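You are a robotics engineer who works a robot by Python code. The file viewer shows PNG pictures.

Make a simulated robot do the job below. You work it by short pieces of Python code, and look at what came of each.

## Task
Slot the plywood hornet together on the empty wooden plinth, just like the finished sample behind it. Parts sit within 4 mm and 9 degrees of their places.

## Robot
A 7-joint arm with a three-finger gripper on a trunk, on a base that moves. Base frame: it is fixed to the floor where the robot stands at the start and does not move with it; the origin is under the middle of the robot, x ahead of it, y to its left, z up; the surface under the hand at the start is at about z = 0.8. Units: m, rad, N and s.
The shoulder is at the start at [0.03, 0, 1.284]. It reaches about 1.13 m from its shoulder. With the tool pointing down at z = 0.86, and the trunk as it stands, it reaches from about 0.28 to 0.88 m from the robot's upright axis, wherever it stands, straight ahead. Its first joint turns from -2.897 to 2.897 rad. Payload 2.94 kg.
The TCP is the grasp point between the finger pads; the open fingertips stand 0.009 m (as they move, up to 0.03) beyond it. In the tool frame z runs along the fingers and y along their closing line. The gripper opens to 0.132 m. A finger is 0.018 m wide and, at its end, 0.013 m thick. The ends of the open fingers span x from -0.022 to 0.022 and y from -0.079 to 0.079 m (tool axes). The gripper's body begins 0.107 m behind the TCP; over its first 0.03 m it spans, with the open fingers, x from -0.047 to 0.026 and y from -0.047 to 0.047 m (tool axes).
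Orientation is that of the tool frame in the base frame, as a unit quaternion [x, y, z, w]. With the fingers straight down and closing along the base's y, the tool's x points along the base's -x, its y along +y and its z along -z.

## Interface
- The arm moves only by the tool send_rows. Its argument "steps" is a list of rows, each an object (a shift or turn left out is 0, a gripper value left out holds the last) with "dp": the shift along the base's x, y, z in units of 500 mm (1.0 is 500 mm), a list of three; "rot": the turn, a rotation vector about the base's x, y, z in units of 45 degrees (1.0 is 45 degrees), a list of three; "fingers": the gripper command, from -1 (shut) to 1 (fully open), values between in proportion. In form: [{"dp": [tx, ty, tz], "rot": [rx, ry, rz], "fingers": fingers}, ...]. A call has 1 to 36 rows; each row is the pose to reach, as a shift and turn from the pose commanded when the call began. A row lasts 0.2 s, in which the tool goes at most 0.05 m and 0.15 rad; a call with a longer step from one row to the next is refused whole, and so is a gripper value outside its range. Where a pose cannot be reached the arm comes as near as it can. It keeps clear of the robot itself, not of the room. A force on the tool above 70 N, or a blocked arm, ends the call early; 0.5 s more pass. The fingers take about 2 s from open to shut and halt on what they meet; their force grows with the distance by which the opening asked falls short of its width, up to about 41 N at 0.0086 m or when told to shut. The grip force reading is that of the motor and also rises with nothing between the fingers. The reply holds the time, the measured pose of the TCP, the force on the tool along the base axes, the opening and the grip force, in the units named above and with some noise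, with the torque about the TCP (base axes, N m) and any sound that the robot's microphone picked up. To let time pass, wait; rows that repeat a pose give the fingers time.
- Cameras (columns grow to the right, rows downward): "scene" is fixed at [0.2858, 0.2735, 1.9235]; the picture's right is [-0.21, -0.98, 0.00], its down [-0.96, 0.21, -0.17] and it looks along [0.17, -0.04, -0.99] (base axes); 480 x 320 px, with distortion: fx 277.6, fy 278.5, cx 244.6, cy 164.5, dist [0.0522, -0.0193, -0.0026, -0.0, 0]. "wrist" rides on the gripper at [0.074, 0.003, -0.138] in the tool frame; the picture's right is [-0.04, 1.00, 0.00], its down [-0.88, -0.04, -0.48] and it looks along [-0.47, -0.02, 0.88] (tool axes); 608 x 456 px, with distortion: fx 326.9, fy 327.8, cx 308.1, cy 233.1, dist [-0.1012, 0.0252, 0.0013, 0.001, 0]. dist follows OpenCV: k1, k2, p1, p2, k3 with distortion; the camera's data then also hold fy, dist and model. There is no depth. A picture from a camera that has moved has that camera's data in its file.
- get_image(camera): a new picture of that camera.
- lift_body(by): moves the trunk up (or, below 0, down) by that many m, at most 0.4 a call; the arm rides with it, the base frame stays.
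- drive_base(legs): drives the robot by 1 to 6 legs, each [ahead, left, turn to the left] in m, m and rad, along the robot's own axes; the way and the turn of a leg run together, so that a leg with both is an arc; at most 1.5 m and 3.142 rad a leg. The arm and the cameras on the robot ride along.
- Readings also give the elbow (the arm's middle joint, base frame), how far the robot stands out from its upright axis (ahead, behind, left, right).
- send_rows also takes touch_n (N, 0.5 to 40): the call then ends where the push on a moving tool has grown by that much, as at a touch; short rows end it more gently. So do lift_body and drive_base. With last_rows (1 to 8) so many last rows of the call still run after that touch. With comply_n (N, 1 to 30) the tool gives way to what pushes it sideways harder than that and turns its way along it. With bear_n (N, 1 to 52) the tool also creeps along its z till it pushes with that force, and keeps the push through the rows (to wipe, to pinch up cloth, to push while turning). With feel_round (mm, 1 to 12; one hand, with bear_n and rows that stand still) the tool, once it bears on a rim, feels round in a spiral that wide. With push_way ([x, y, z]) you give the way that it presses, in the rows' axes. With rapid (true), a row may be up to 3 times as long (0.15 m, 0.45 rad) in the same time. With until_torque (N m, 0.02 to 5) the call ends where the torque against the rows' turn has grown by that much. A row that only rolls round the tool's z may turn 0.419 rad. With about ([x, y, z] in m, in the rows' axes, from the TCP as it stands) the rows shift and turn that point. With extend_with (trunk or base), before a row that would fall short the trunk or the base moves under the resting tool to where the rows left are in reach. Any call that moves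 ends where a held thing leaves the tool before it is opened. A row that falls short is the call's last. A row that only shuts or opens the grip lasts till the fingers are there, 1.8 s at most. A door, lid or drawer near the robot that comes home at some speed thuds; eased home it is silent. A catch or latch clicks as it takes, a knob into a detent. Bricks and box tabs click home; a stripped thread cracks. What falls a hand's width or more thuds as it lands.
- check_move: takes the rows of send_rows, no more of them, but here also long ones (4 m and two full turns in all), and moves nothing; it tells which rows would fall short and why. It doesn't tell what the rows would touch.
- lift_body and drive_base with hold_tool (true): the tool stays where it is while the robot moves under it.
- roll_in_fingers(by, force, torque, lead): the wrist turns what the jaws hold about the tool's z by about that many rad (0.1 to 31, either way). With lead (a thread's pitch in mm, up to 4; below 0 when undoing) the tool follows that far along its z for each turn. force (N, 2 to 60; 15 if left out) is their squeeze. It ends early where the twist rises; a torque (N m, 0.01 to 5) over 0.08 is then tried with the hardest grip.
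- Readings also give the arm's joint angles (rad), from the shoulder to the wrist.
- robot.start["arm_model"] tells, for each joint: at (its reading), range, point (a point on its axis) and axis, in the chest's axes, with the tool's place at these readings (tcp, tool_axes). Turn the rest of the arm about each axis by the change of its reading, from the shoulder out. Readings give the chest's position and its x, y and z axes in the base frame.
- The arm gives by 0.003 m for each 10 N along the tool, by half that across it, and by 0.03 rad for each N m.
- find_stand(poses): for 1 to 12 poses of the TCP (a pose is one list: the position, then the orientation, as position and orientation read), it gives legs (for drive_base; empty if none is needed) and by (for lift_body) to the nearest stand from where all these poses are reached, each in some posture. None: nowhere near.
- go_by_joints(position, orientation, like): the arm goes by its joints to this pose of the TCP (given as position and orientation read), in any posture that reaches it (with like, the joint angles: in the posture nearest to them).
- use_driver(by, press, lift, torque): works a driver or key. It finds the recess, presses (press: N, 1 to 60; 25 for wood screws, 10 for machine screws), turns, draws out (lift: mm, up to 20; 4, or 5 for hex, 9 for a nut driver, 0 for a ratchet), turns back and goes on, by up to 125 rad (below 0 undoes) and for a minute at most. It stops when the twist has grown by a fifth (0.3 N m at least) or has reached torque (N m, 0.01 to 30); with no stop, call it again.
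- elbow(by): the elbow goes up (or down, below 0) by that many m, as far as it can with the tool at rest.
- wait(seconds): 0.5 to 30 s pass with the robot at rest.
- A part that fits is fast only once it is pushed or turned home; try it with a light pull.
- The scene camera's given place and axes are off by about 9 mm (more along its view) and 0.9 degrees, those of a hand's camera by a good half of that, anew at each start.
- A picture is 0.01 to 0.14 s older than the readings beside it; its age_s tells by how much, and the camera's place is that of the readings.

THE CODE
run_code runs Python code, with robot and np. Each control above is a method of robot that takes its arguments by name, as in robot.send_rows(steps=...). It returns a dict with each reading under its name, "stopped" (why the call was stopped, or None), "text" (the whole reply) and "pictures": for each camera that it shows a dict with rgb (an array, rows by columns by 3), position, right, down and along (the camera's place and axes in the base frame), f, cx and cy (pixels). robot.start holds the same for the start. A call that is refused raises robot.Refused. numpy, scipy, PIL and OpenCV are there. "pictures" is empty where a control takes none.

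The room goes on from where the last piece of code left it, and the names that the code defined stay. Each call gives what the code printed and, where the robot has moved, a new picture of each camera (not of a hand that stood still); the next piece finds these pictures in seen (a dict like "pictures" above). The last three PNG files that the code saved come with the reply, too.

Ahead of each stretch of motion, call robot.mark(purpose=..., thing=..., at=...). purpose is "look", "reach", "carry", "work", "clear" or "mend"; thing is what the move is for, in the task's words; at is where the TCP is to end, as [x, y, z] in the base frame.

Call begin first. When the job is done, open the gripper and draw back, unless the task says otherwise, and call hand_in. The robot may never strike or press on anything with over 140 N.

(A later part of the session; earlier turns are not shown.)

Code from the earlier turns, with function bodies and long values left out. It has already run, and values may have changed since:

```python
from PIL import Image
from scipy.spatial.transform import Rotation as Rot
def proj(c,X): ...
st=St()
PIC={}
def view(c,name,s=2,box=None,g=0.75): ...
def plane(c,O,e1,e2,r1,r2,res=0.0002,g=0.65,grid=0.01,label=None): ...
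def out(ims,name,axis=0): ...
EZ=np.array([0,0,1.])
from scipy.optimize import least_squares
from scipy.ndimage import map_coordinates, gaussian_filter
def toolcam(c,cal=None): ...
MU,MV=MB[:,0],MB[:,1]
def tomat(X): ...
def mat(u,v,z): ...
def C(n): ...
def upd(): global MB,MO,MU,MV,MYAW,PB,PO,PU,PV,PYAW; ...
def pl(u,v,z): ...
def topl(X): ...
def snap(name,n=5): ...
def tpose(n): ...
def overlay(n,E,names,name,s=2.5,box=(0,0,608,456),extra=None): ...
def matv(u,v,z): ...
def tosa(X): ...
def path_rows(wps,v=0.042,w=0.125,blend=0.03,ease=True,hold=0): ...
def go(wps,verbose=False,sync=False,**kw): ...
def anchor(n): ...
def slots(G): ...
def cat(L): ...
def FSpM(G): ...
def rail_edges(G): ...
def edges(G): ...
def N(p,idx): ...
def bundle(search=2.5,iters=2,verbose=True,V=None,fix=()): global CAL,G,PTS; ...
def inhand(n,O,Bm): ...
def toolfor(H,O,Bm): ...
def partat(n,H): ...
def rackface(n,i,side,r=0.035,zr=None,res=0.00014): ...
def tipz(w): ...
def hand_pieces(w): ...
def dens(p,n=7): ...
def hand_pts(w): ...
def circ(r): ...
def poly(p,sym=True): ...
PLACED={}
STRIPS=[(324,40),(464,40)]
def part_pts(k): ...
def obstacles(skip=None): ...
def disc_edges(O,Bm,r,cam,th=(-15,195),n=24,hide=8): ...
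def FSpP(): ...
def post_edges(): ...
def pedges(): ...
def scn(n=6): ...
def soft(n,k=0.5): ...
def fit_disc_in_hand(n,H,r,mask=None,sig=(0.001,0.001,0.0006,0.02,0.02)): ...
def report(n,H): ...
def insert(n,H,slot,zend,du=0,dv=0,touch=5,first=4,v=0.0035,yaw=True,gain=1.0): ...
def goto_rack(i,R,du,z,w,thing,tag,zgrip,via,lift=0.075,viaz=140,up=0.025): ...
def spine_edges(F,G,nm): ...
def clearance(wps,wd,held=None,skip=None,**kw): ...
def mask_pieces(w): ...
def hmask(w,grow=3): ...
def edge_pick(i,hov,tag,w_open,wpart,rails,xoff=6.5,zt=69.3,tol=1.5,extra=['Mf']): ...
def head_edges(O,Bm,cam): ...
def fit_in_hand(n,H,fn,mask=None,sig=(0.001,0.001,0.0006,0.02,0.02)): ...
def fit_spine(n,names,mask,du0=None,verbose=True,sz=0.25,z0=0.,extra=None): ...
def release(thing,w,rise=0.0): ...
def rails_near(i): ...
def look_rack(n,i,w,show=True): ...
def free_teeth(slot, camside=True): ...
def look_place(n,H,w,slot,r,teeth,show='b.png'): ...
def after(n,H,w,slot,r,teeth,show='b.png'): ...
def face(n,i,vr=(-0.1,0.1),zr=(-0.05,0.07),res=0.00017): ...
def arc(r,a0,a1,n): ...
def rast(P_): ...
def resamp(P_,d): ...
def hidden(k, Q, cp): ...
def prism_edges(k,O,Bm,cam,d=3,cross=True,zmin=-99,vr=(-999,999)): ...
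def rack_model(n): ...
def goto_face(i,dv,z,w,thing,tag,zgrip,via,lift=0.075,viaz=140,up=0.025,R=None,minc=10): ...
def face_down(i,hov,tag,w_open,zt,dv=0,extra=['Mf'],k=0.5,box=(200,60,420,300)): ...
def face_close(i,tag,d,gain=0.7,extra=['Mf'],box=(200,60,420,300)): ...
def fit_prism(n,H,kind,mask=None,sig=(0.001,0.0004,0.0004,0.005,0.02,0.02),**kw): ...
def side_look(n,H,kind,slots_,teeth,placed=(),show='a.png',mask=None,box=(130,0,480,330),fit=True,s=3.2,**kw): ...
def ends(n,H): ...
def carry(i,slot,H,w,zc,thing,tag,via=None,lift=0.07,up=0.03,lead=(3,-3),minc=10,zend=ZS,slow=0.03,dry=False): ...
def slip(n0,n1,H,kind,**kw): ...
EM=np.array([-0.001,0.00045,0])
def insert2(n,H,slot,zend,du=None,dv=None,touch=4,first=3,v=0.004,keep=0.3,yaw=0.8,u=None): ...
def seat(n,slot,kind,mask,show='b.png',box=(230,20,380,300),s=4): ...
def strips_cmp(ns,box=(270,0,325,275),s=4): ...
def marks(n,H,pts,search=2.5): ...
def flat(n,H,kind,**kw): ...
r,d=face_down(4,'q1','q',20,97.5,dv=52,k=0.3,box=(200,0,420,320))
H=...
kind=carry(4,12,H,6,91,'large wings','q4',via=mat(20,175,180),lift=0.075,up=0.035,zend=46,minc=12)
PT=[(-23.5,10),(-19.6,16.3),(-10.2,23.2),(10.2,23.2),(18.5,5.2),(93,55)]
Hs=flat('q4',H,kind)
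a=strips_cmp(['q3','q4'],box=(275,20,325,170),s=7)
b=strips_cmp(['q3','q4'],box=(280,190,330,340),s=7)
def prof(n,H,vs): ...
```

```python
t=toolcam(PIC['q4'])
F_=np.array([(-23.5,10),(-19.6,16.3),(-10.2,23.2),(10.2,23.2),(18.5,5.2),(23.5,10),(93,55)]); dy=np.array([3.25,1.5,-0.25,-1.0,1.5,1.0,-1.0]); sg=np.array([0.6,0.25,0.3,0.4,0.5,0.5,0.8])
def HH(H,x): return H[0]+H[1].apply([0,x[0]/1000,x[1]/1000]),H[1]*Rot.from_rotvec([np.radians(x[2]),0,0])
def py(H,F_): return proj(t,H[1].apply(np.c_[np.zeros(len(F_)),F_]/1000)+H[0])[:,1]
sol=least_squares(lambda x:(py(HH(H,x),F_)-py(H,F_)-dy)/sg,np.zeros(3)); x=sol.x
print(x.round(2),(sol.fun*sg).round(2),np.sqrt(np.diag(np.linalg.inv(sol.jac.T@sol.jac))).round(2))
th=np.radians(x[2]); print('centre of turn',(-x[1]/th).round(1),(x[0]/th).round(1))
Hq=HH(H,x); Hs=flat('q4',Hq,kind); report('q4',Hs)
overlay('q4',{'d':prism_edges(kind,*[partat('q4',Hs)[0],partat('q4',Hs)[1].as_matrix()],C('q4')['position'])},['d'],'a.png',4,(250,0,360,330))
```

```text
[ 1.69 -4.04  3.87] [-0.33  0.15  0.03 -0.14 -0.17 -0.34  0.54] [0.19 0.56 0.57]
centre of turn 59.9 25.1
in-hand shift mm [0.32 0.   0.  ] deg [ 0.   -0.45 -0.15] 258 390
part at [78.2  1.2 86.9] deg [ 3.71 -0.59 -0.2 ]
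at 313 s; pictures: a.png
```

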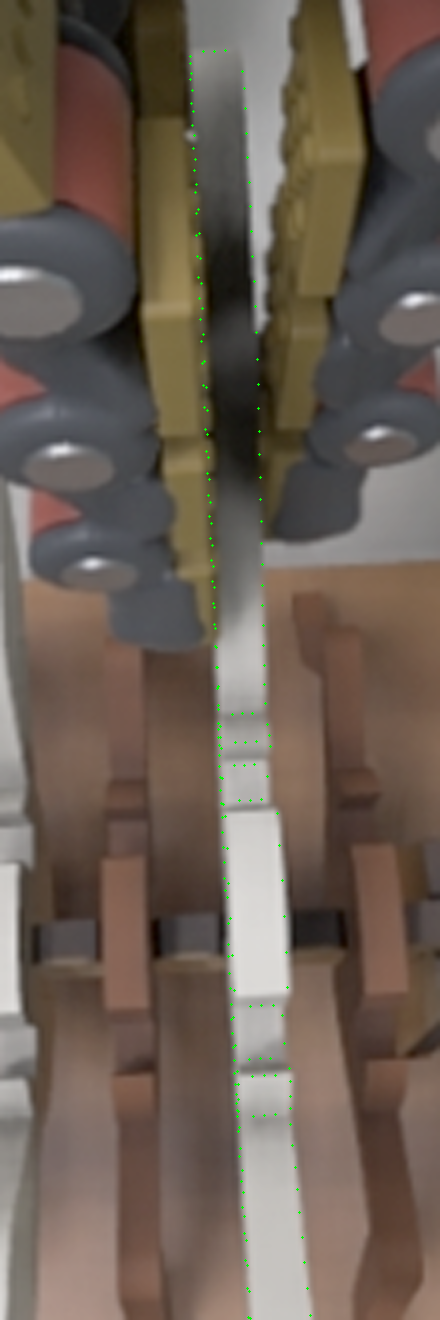

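```python
Hq=HH(H,[1.68,-3.9,3.7]); Hs=flat('q4',Hq,kind)
robot.mark(purpose='mend',thing='large wings',at=toolfor(Hs,pl(79,0.3,90),PB)[0].tolist())
O,Rk=partat('q4',Hs); p,R=tpose('q4'); rv=(Rot.from_matrix(PB).inv()*Rk).as_rotvec(); dR=Rot.from_rotvec(PB@np.array([-rv[0],0,-0.5*rv[2]]))
pn=pl(79,0.3,90)+dR.apply(p-O); e=st.pa-st.p
r=go([(st.p+(pn-p)+0.5*(e-EM),dR*st.R,None)],v=0.003,w=0.03,ease=False,touch_n=4)
snap('q5'); print(prof('q5',H,0))
Hs=flat('q5',Hq,kind); side_look('q5',Hs,kind,[15],[14],placed=[6,7,8,9,11,13],fit=False,box=(130,0,480,330)); print(topl(tpose('q5')[0]))
```

```text
in-hand shift mm [0.32 0.   0.  ] deg [ 0.   -0.46 -0.16] 259 390
t 314.5 n 3 p [0.4404 0.562  0.961 ] F [-0.4, -0.3, -0.6] T [0.02, 0.02, -0.01] w 0.0063 gf 39.9 | err mm [-2.5 -0.3 -0.7] deg [0.12 0.04 0.01] 
[(44.75, -0.04), (47.75, -0.07), (50.5, 0.17), (52.75, 0.05), (54.5, 0.05), (59.0, 0.04), (61.5, -0.5), (64.25, 0.11), (66.75, 0.14), (77.75, -0.12), (80.25, 0.28), (125.0, 0.03), (126.75, -0.56), (128.5, 0.38), (133.5, 0.03), (139.5, -0.25), (141.0, 0.08), (144.5, -0.05), (147.5, -0.09), (149.25, -0.09), (151.25, 0.22), (155.5, 0.06), (157.25, 0.03), (159.5, 0.03), (306.75, 0.04), (309.75, 0.06), (312.5, 0.05), (317.5, -0.03)]
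in-hand shift mm [0.24 0.   0.  ] deg [ 0.   -0.44 -0.21] 261 390
refine q5 61 rms px 0.13 [0.03 0.   0.07] [0.04 0.15 0.41]
q5 spine shift [0.07 0.3  0.31] inliers 253 of 313 405
part at [79.1 -0.9 89.6] deg [ 0.17 -0.28 -0.02]
[ 79.   52.1 136.4]
at 314 s; pictures: scene, wrist, a.png
```

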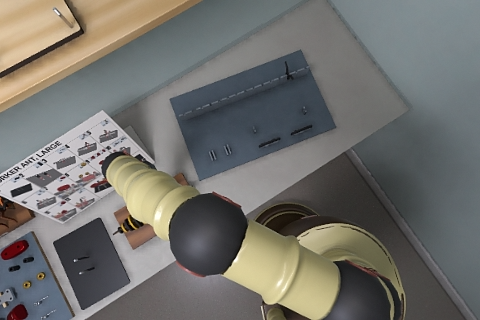

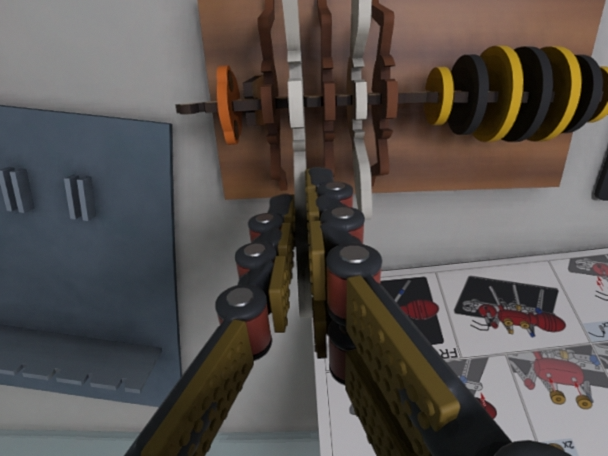

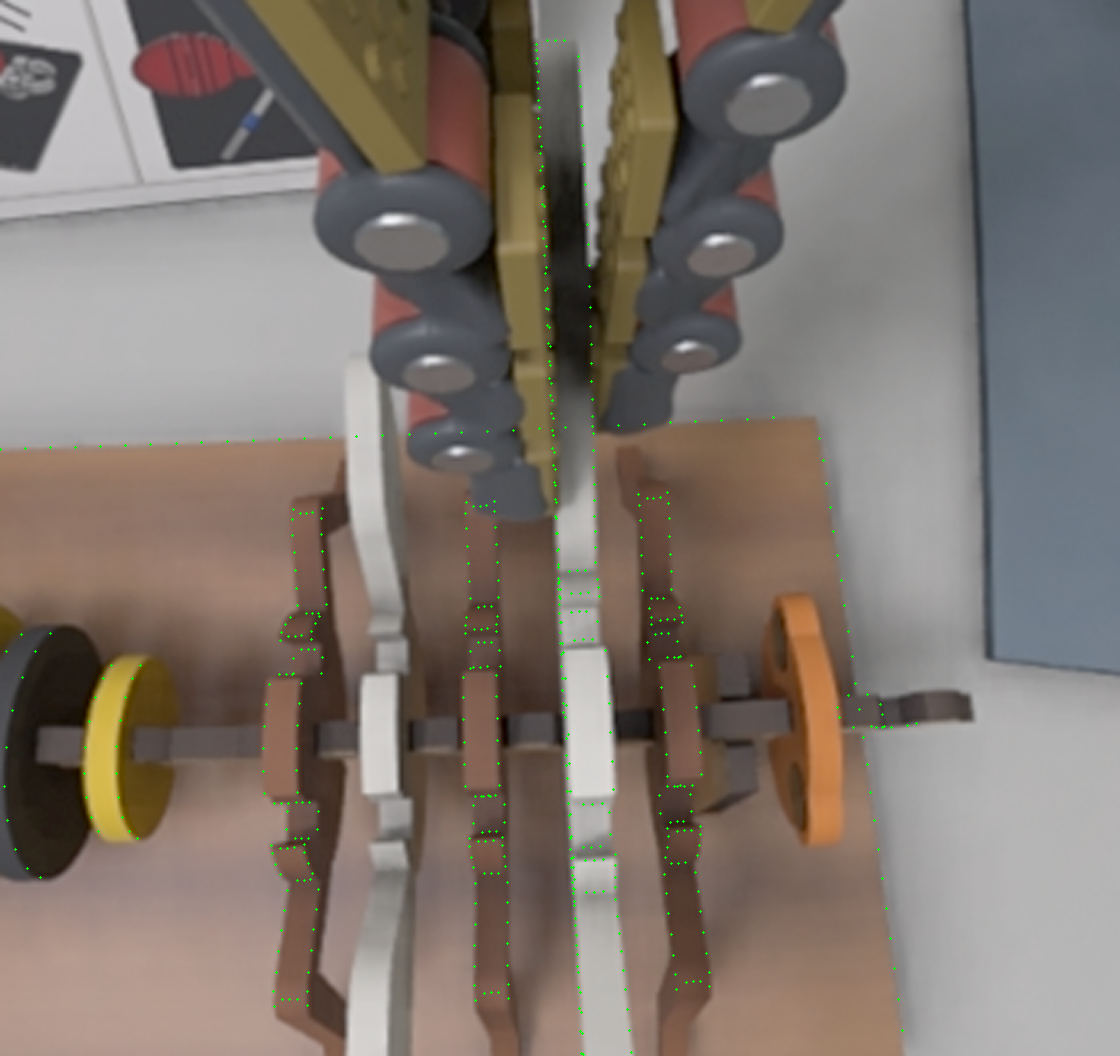

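```python
robot.mark(purpose='carry',thing='large wings',at=toolfor(Hs,pl(79,0.3,46),PB)[0].tolist())
r=insert2('q5',Hs,12,46.3,du=0.1,dv=0.25,touch=4,keep=0.55,first=2)
snap('q6'); print(prof('q6',H,0)); side_look('q6',Hs,kind,[15],[14],placed=[6,7,8,9,11,13],fit=False,box=(130,0,480,330)); print(topl(tpose('q6')[0]))
```

```text
correction [0.08 0.42] expected drift [-0.08  0.73] down -43.8
t 317.2 n 12 p [0.4416 0.5634 0.9194] F [0.5, 0.7, 0.2] T [-0.02, 0.01, 0.02] w 0.0063 gf 40.0 | err mm [-1.6  1.   1.5] deg [0.06 0.09 0.12] 
[(43.75, -0.04), (45.25, -0.03), (47.5, -0.06), (50.5, 0.12), (52.75, 0.07), (59.0, 0.05), (61.5, -0.8), (63.25, 0.4), (66.75, 0.11), (68.25, 0.12), (71.25, 0.03), (73.75, 0.03), (77.75, -0.13), (80.25, 0.36), (125.0, 0.04), (126.75, -0.67), (128.5, 0.44), (130.75, 0.03), (134.25, 0.04), (139.5, -0.38), (142.5, 0.17), (145.75, -0.07), (149.0, -0.09), (151.0, 0.26), (153.5, 0.03), (155.5, 0.06), (159.75, 0.04), (305.5, 0.04), (310.25, 0.07), (312.5, 0.06), (314.0, 0.04), (317.25, 0.1), (319.0, -0.03), (323.25, -0.03)]
refine q6 47 rms px 0.18 [-0.03  0.06 -0.05] [-0.45 -0.5   0.14]
q6 spine shift [-0.27  0.09  0.41] inliers 243 of 311 426
part at [79.  -0.3 47.7] deg [ 0.02 -0.36 -0.03]
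[78.8 52.9 94.4]
at 317 s; pictures: scene, wrist, a.png
```

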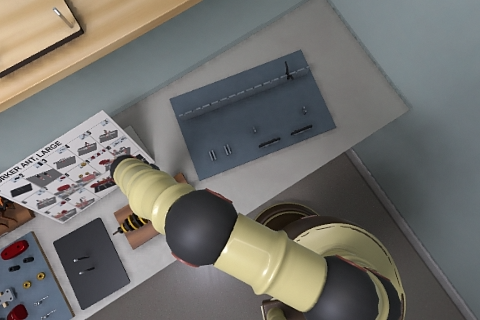

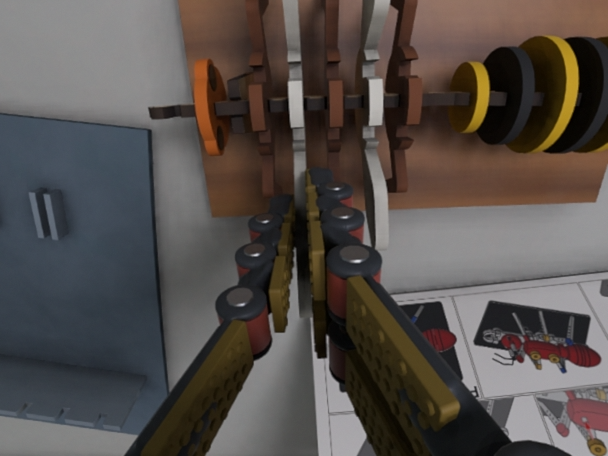

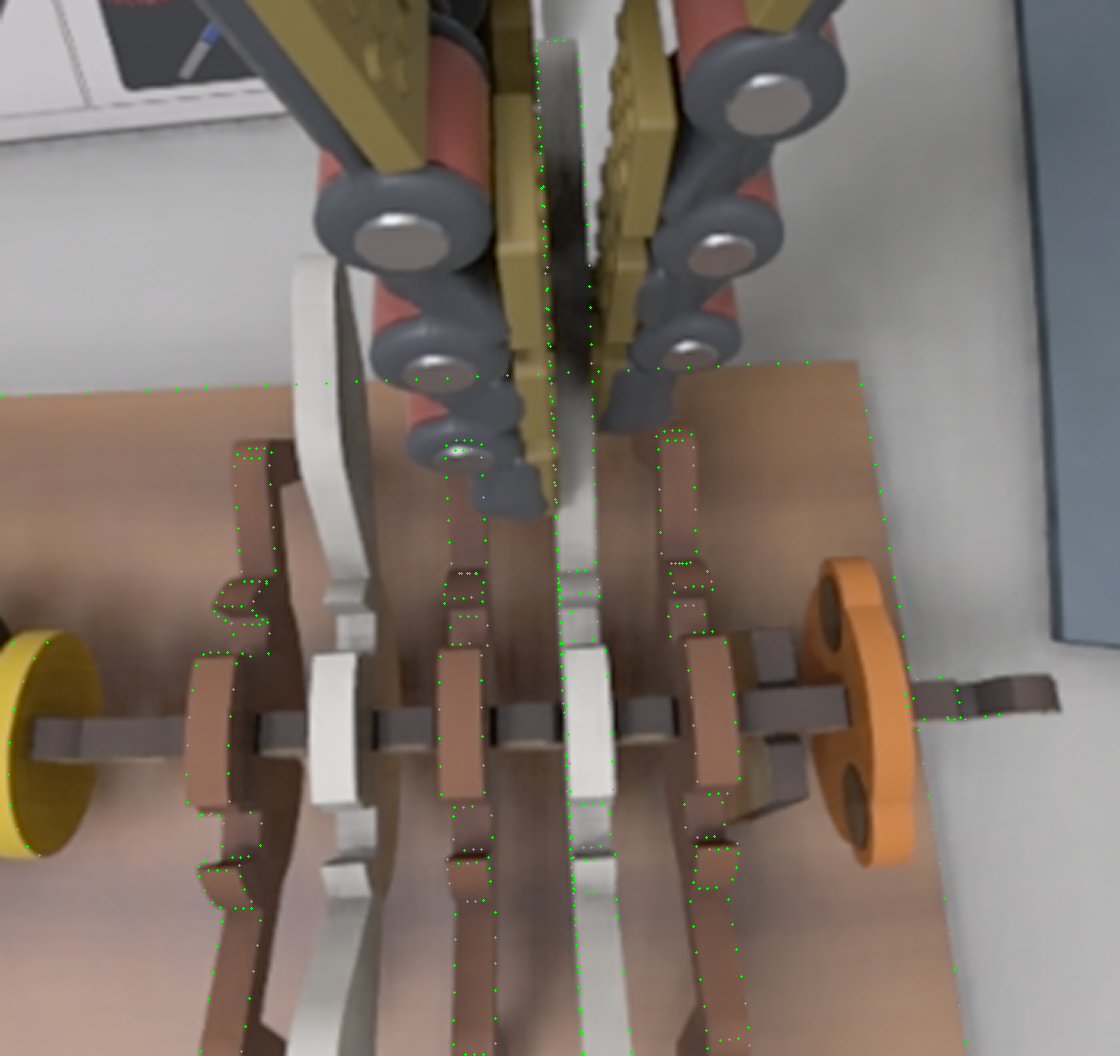

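```python
PLACED[12]=kind
release('large wings',15)
snap('q7'); side_look('q7',None,kind,[15],[14],placed=[6,7,8,9,10,11,12,13],mask=hmask(14),show='b.png',box=(130,0,480,330))
goto_face(13,8,130,20,'antennae','r1',100,via=mat(250,150,165),lift=0.09,up=0.02)
look_rack('r1',13,20)
```

```text
t 318.2 n 1 p [0.4398 0.5633 0.9194] F [-0.7, -0.9, 1.0] T [0.04, 0.0, -0.01] w 0.0146 gf 0.1 | err mm [-3.5  1.   1.4] deg [-0.11 -0.13  0.02] ['mean force: [0.19, 0.02, 0.34]']
refine q7 50 rms px 0.26 [-0.07 -0.01 -0.02] [ 0.26 -0.71  0.31]
q7 spine shift [-0.24  0.12  0.72] inliers 380 of 529 780
[6, 6, 10, 32, 47, 70, 103, 123, 150, 146, 131, 116, 102, 88, 76, 67, 38, 31, 27, 18, 13, 11] [6, 6, 10, 32, 47, 70, 103, 123, 150, 146, 131, 116, 102, 88, 76, 67, 38, 31, 27, 18, 13, 11]
t 323.7 n 22 p [0.7852 0.0065 0.9395] F [-0.3, -0.1, 0.4] T [0.02, -0.03, 0.02] w 0.0201 gf 0.2 | err mm [-0.3  1.5  0.9] deg [-0.13 -0.05  0.36] 
refine r1 148 rms px 0.33 [ 0.06  0.   -0.12] [ 1.04 -1.11 -0.72]
tcp [484.7 268.5 130.2]
at 324 s; pictures: scene, wrist, b.png, a.png
```

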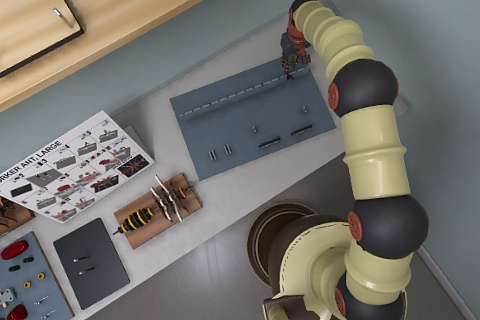

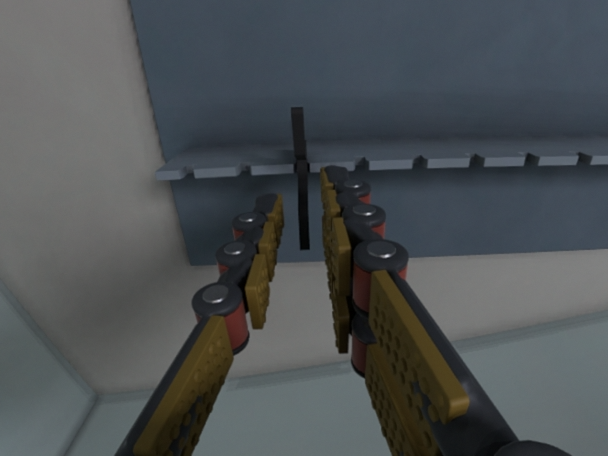

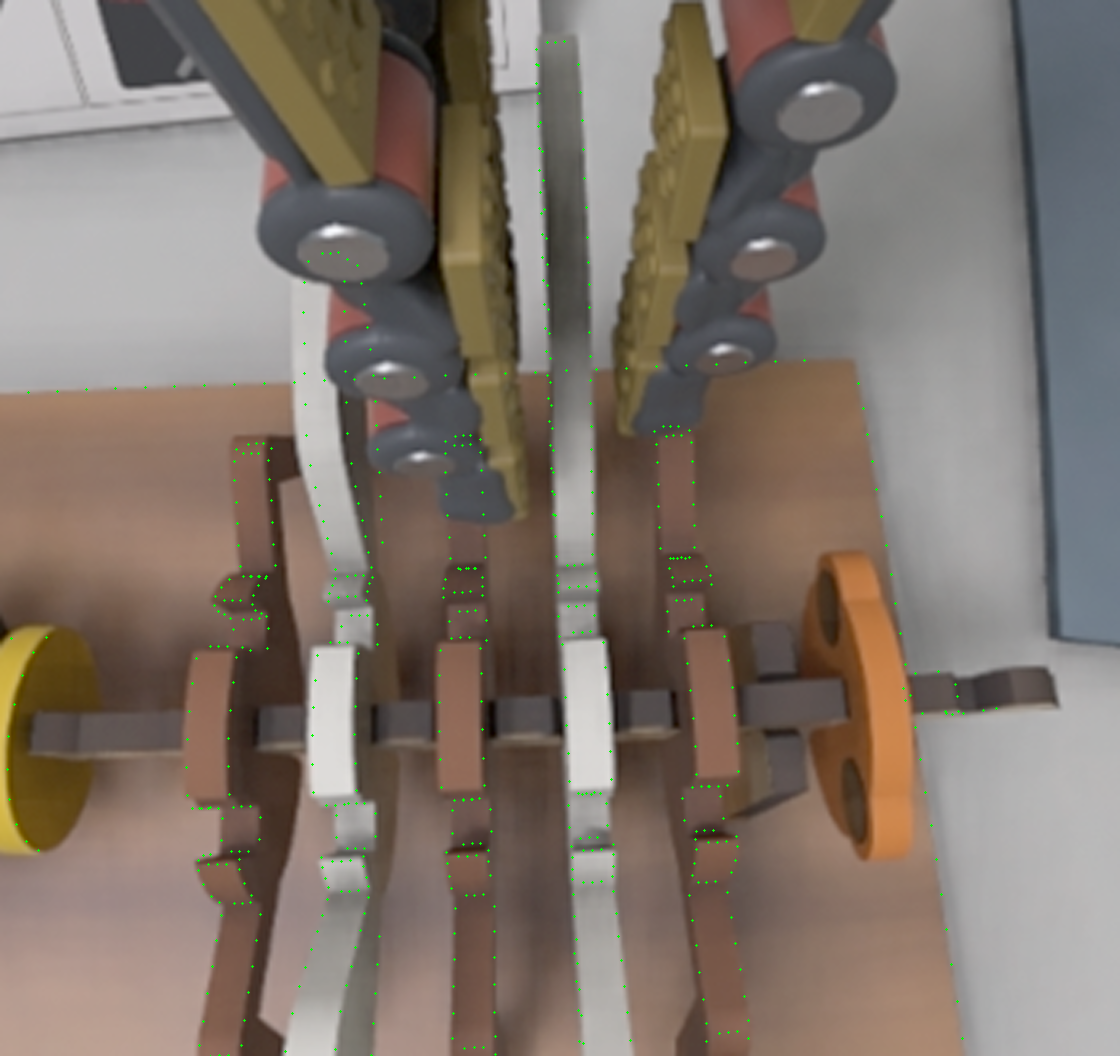

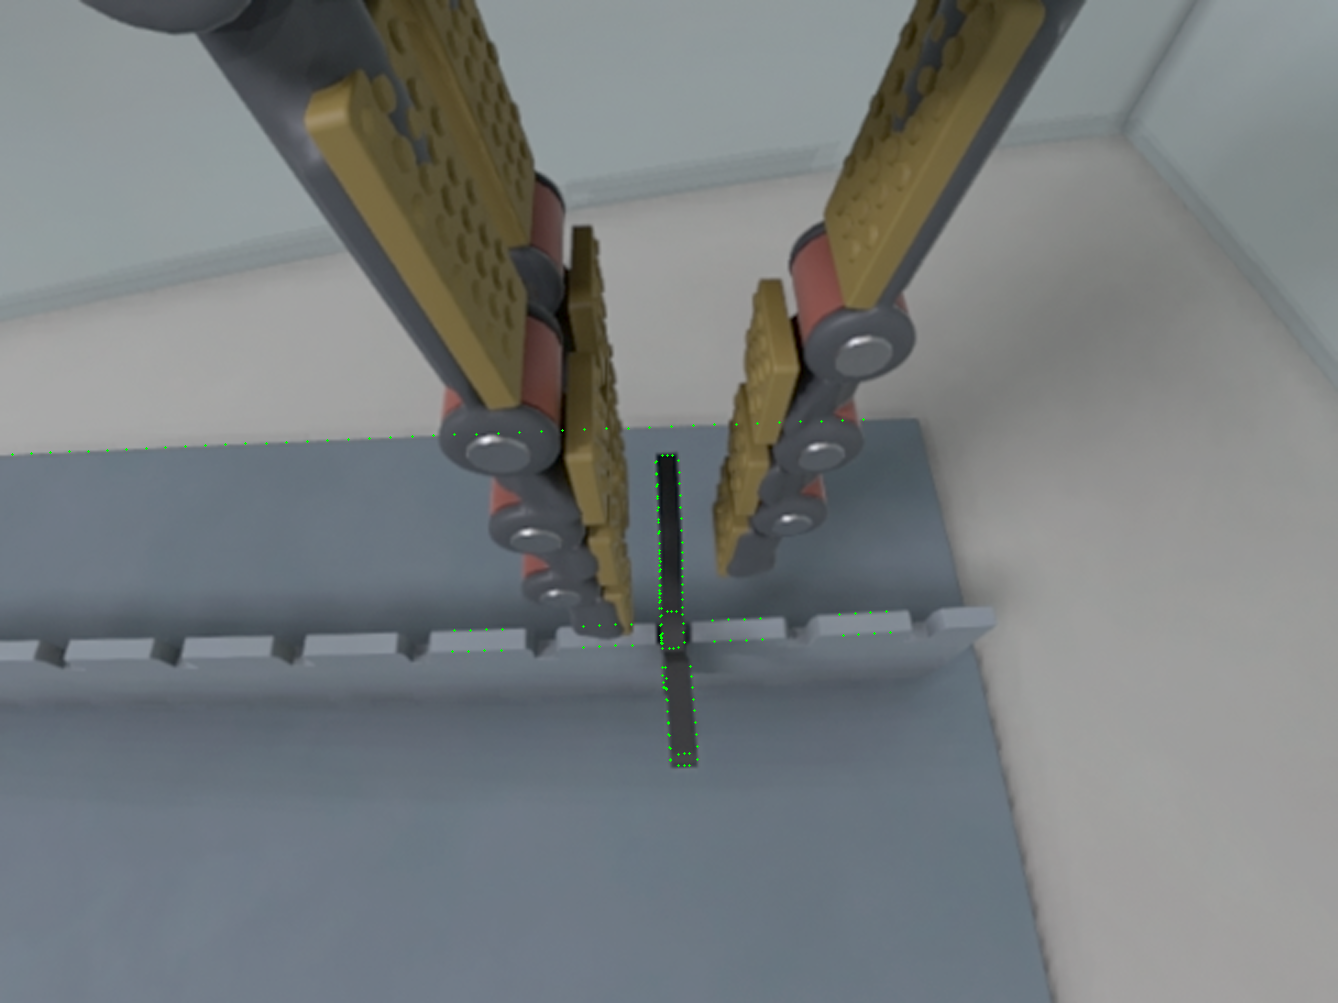

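```python
r,d=face_down(13,'r1','r',20,100,dv=8,k=0.3,box=(200,60,420,320)); print(d)
if not r['stopped'] and abs(d[0])<2.2 and abs(d[1])<2.5 and abs(d[2])<2: H=face_close(13,'r',d,gain=0.9,box=(200,60,420,320))
```

```text
t 325.7 n 7 p [0.785  0.0037 0.9081] F [0.1, -0.4, -0.1] T [0.01, -0.02, 0.0] w 0.0201 gf 0.1 | err mm [-0.5 -1.3 -0.4] deg [-0.09 -0.02  0.31] 
refine r2 146 rms px 0.29 [ 0.07 -0.07 -0.1 ] [ 0.99 -0.5  -0.08]
tcp [486.8 268.   99.6] want [485.         267.67709288] 100
[ 1.8         0.32290712 -0.4       ]
t 326.5 n 1 p [0.7847 0.0064 0.9094] F [0.2, -0.6, -0.3] T [-0.01, -0.01, 0.0] w 0.0059 gf 24.4 | err mm [-0.6 -0.2  0.9] deg [-0.14 -0.    0.31] 
refine r3 56 rms px 0.3 [ 0.    0.03 -0.13] [ 0.97 -0.6  -0.55]
tcp [484.3 267.9 100.3]
H [ 8.17 -0.52 49.05] [-0.13 -0.05  0.18]
at 327 s; pictures: scene, wrist, a.png, b.png
```

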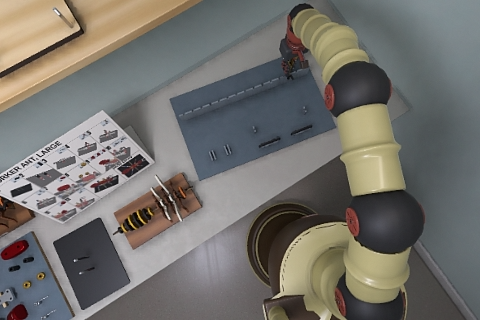

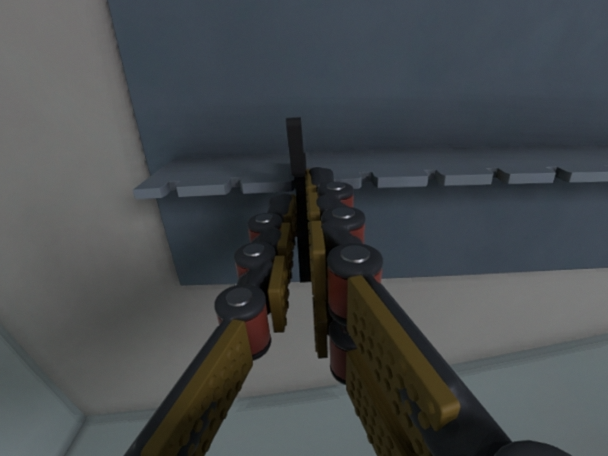

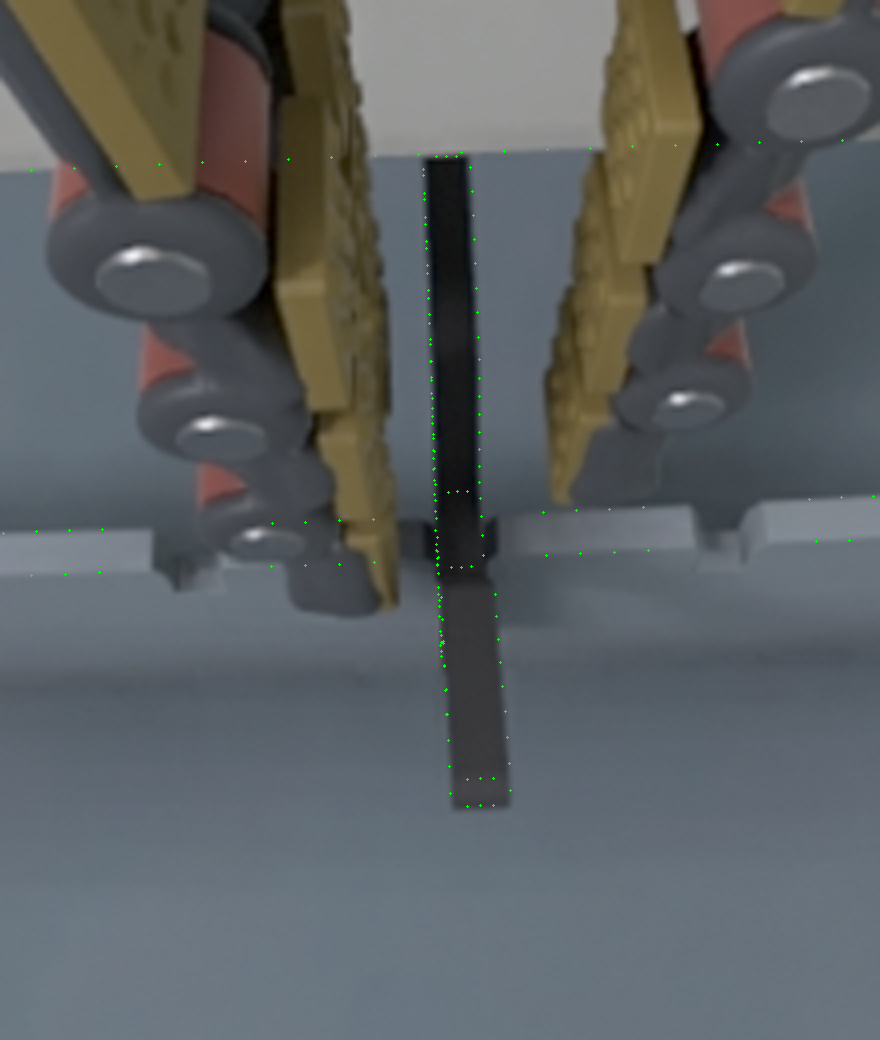

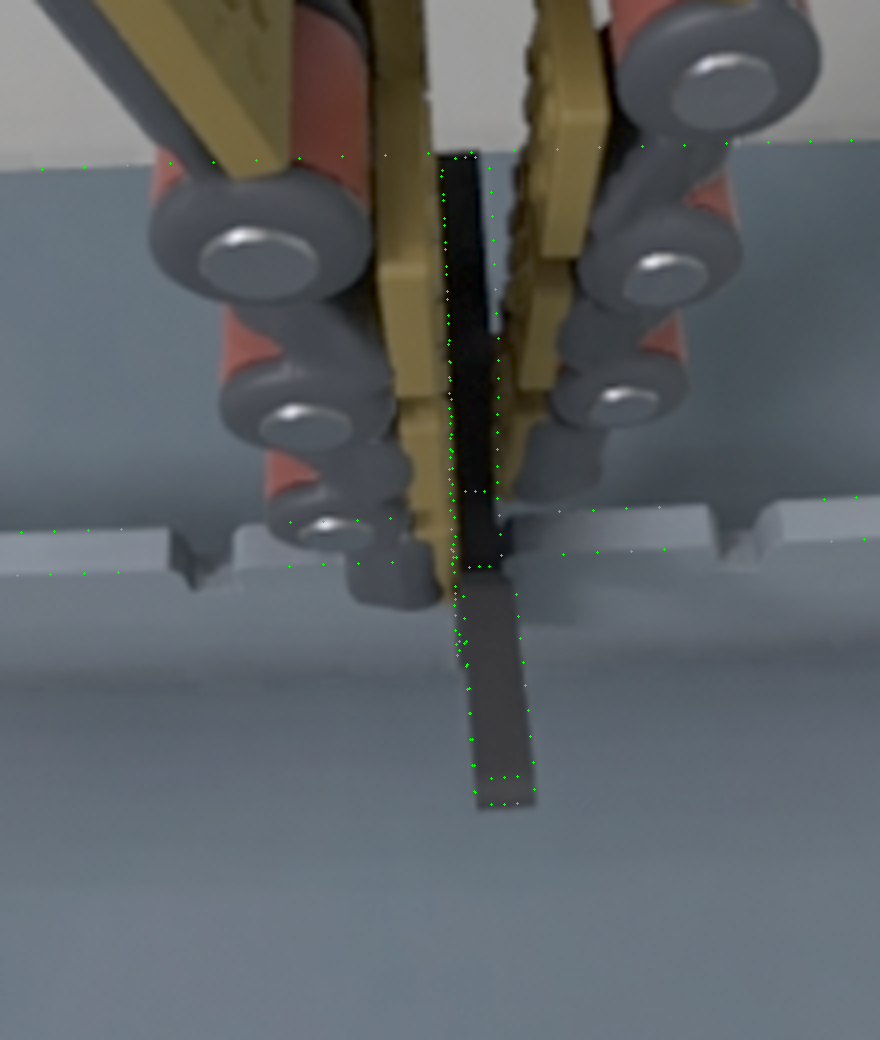

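```python
soft('r3',0.6)
kind=carry(13,15,H,6,78,'antennae','r4',via=mat(230,90,165),lift=0.06,up=0.03,zend=46,minc=9,lead=(6,0))
PT=[(-40,40.3),(38,44.2),(-15,35.3)]
for n in ('r3','r4'): print(n,marks(n,H,PT,search=4))
Hs=flat('r4',H,kind)
side_look('r4',Hs,kind,[],[],placed=[9,10,11,12,13],fit=False,box=(150,20,500,330)); print(topl(tpose('r4')[0]))
Image.fromarray(strips_cmp(['r3','r4'],box=(275,100,330,300),s=5)).save('b.png')
```

```text
[(11, 4), (16, 0), (25, 0), (35, 2), (52, 17), (70, 36), (71, 46), (77, 63), (90, 84), (107, 106), (116, 91), (116, 90), (121, 98), (138, 123), (142, 141), (109, 101), (83, 66), (68, 40), (57, 29), (48, 19), (39, 11), (34, 6), (32, 4)]
t 332.2 n 23 p [0.42   0.4898 0.9516] F [-0.1, 0.0, 0.4] T [0.01, 0.03, 0.01] w 0.0059 gf 40.1 | err mm [ 0.1  0.7 -0.5] deg [-0.12 -0.07  0.1 ] 
r3 [-1.33  1.81  3.31]
r4 [-1.24  1.94  2.22]
in-hand shift mm [ 0.75 -0.   -0.  ] deg [ 0.   -1.34  0.47] 140 176
refine r4 64 rms px 0.2 [-0.02 -0.06 -0.04] [ 0.31 -0.25  0.29]
r4 spine shift [0.33 0.25 1.04] inliers 406 of 566 765
part at [142.5   0.8  77.8] deg [ 0.07 -1.52  0.53]
[140.9   9.  126.9]
at 332 s; pictures: scene, wrist, a.png, b.png
```

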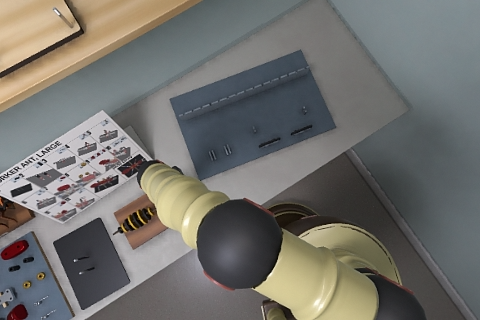

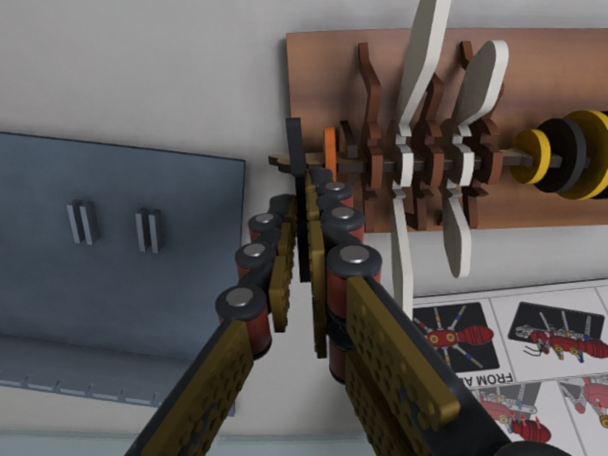

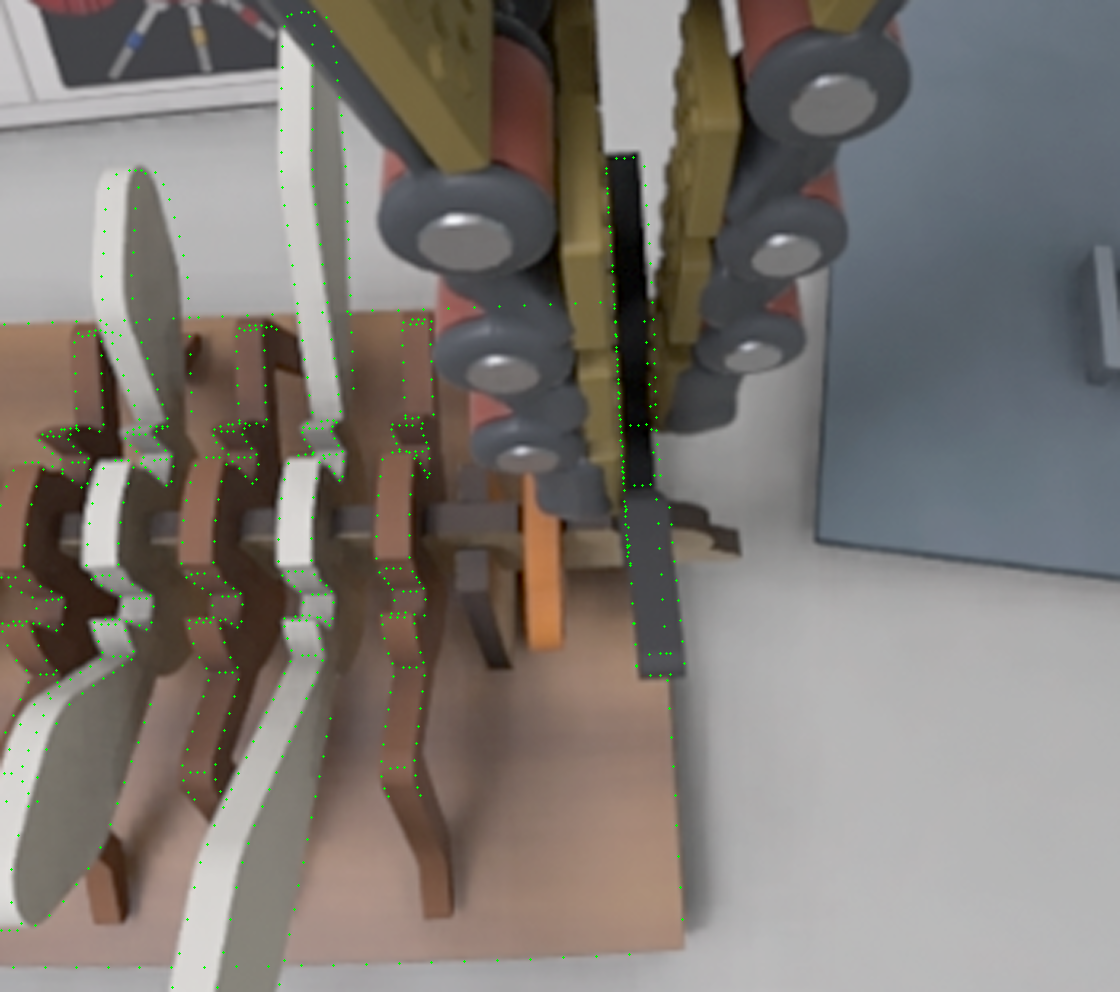

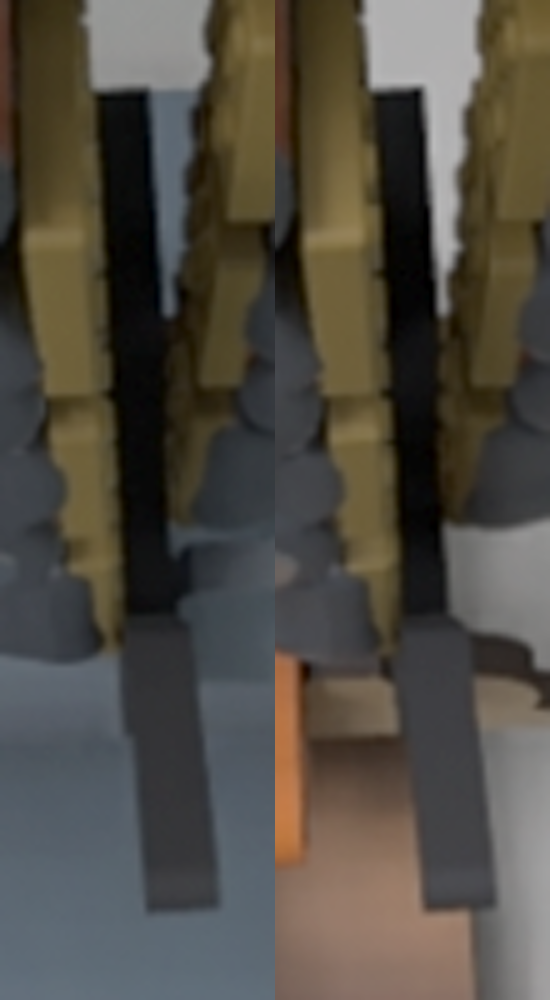

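```python
Hs=(H[0]+H[1].apply([0.0005,0,0]),H[1]*Rot.from_rotvec([0,np.radians(-0.8),np.radians(0.4)])); report('r4',Hs)
r=insert2('r4',Hs,15,47.5,du=0.3,dv=0.25,touch=2.5,keep=0.4,first=2,v=0.003)
snap('r5'); print(marks('r5',H,PT,search=4)); side_look('r5',Hs,kind,[],[],placed=[9,10,11,12,13],fit=False,box=(150,20,500,330)); print(topl(tpose('r5')[0]))
```

```text
part at [142.3   0.8  77.8] deg [ 0.07 -0.98  0.46]
correction [0.06 0.11] expected drift [-0.06 -0.66] down -30.7
t 334.8 n 11 p [0.4196 0.489  0.921 ] F [0.3, 0.4, 0.0] T [0.0, 0.0, 0.0] w 0.0059 gf 39.7 | err mm [-0.5 -0.  -0.5] deg [-0.22 -0.01 -0.09] 
[-1.22  1.94  0.26]
refine r5 52 rms px 0.16 [ 0.02 -0.04 -0.03] [ 0.44 -0.31  0.1 ]
r5 spine shift [0.34 0.22 0.95] inliers 370 of 551 773
part at [142.8   0.1  47. ] deg [-0.02 -1.   -0.09]
[141.5   8.4  96.1]
at 335 s; pictures: scene, wrist, a.png
```

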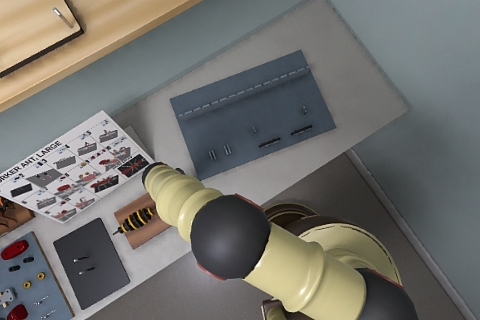

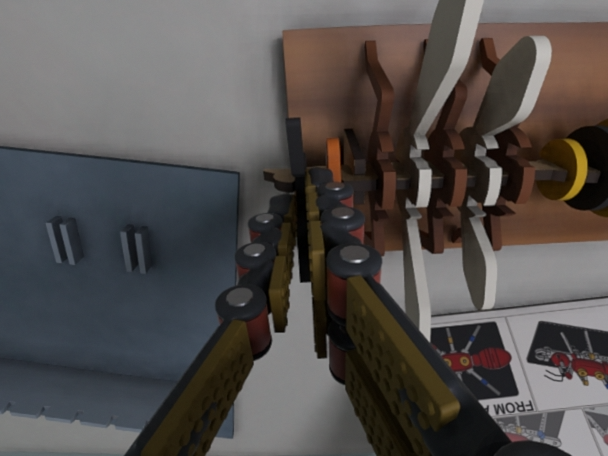

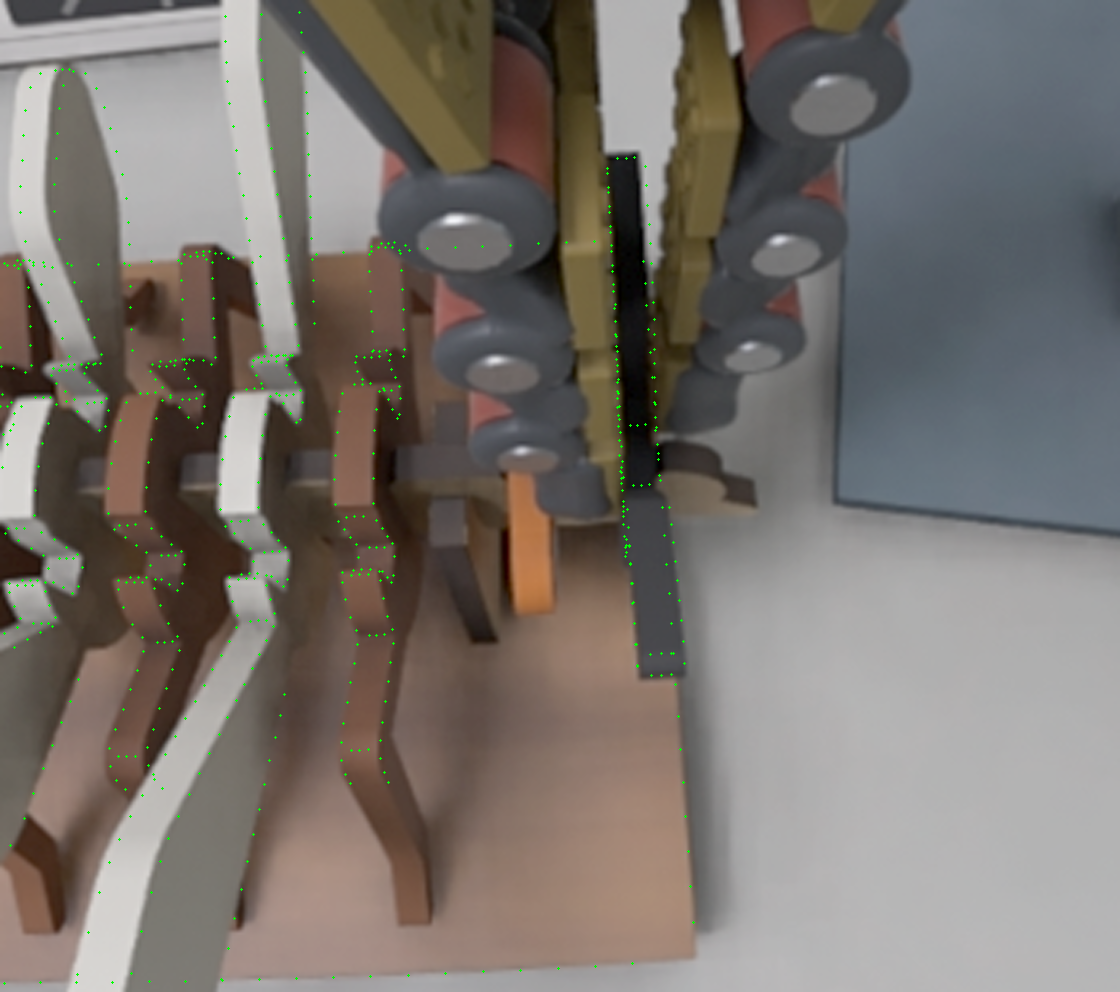

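```python
for n in PIC:
    try:
        c=C(n); o=[]
        for u,v in STRIPS:
            X=np.array([mat(u-45,v,20),mat(u+45,v,20)]); uv=proj(c,X); ok=((uv[:,0]>0)&(uv[:,0]<608)&(uv[:,1]>0)&(uv[:,1]<456)&((X-c['position'])@c['along']>0)); o.append(int(ok.sum()))
        if max(o)==2: print(n,o,tomat(c['position']))
    except Exception as e: print(n,e)
```

```text
mat2 [2, 0] [190.    1.6 272.5]
w0 [2, 2] [ 622.7 -113.8  398.9]
c1 [2, 1] [464.2 105.4 214.5]
c2 [2, 1] [465.9 104.3 168.1]
e1 [2, 0] [439.3 253.5 236.1]
i1 [2, 1] [511.1 255.3 240.7]
k1 [2, 2] [586.3 253.8 248.7]
k2 [2, 1] [586.5 252.9 195.7]
k3 [2, 1] [586.2 253.3 196. ]
at 335 s; pictures: none, as the robot has not moved
```

```python
def sface(n,u,v,res=0.00011,zr=(-0.005,0.055)): return plane(C(n),mat(u,v,0),MU,EZ,(-0.06,0.06),zr,res,g=0.5,label=n+' u%g v%g'%(u,v))
out([sface('i1',324,43),sface('e1',324,43),sface('c2',324,43)],'a.png')
out([sface('k1',464,43),sface('k2',464,43),sface('c2',464,43)],'b.png')
view(PIC['c1'],'c.png',2.2,g=0.6)
```

```text
at 335 s; pictures: a.png, b.png, c.png
```

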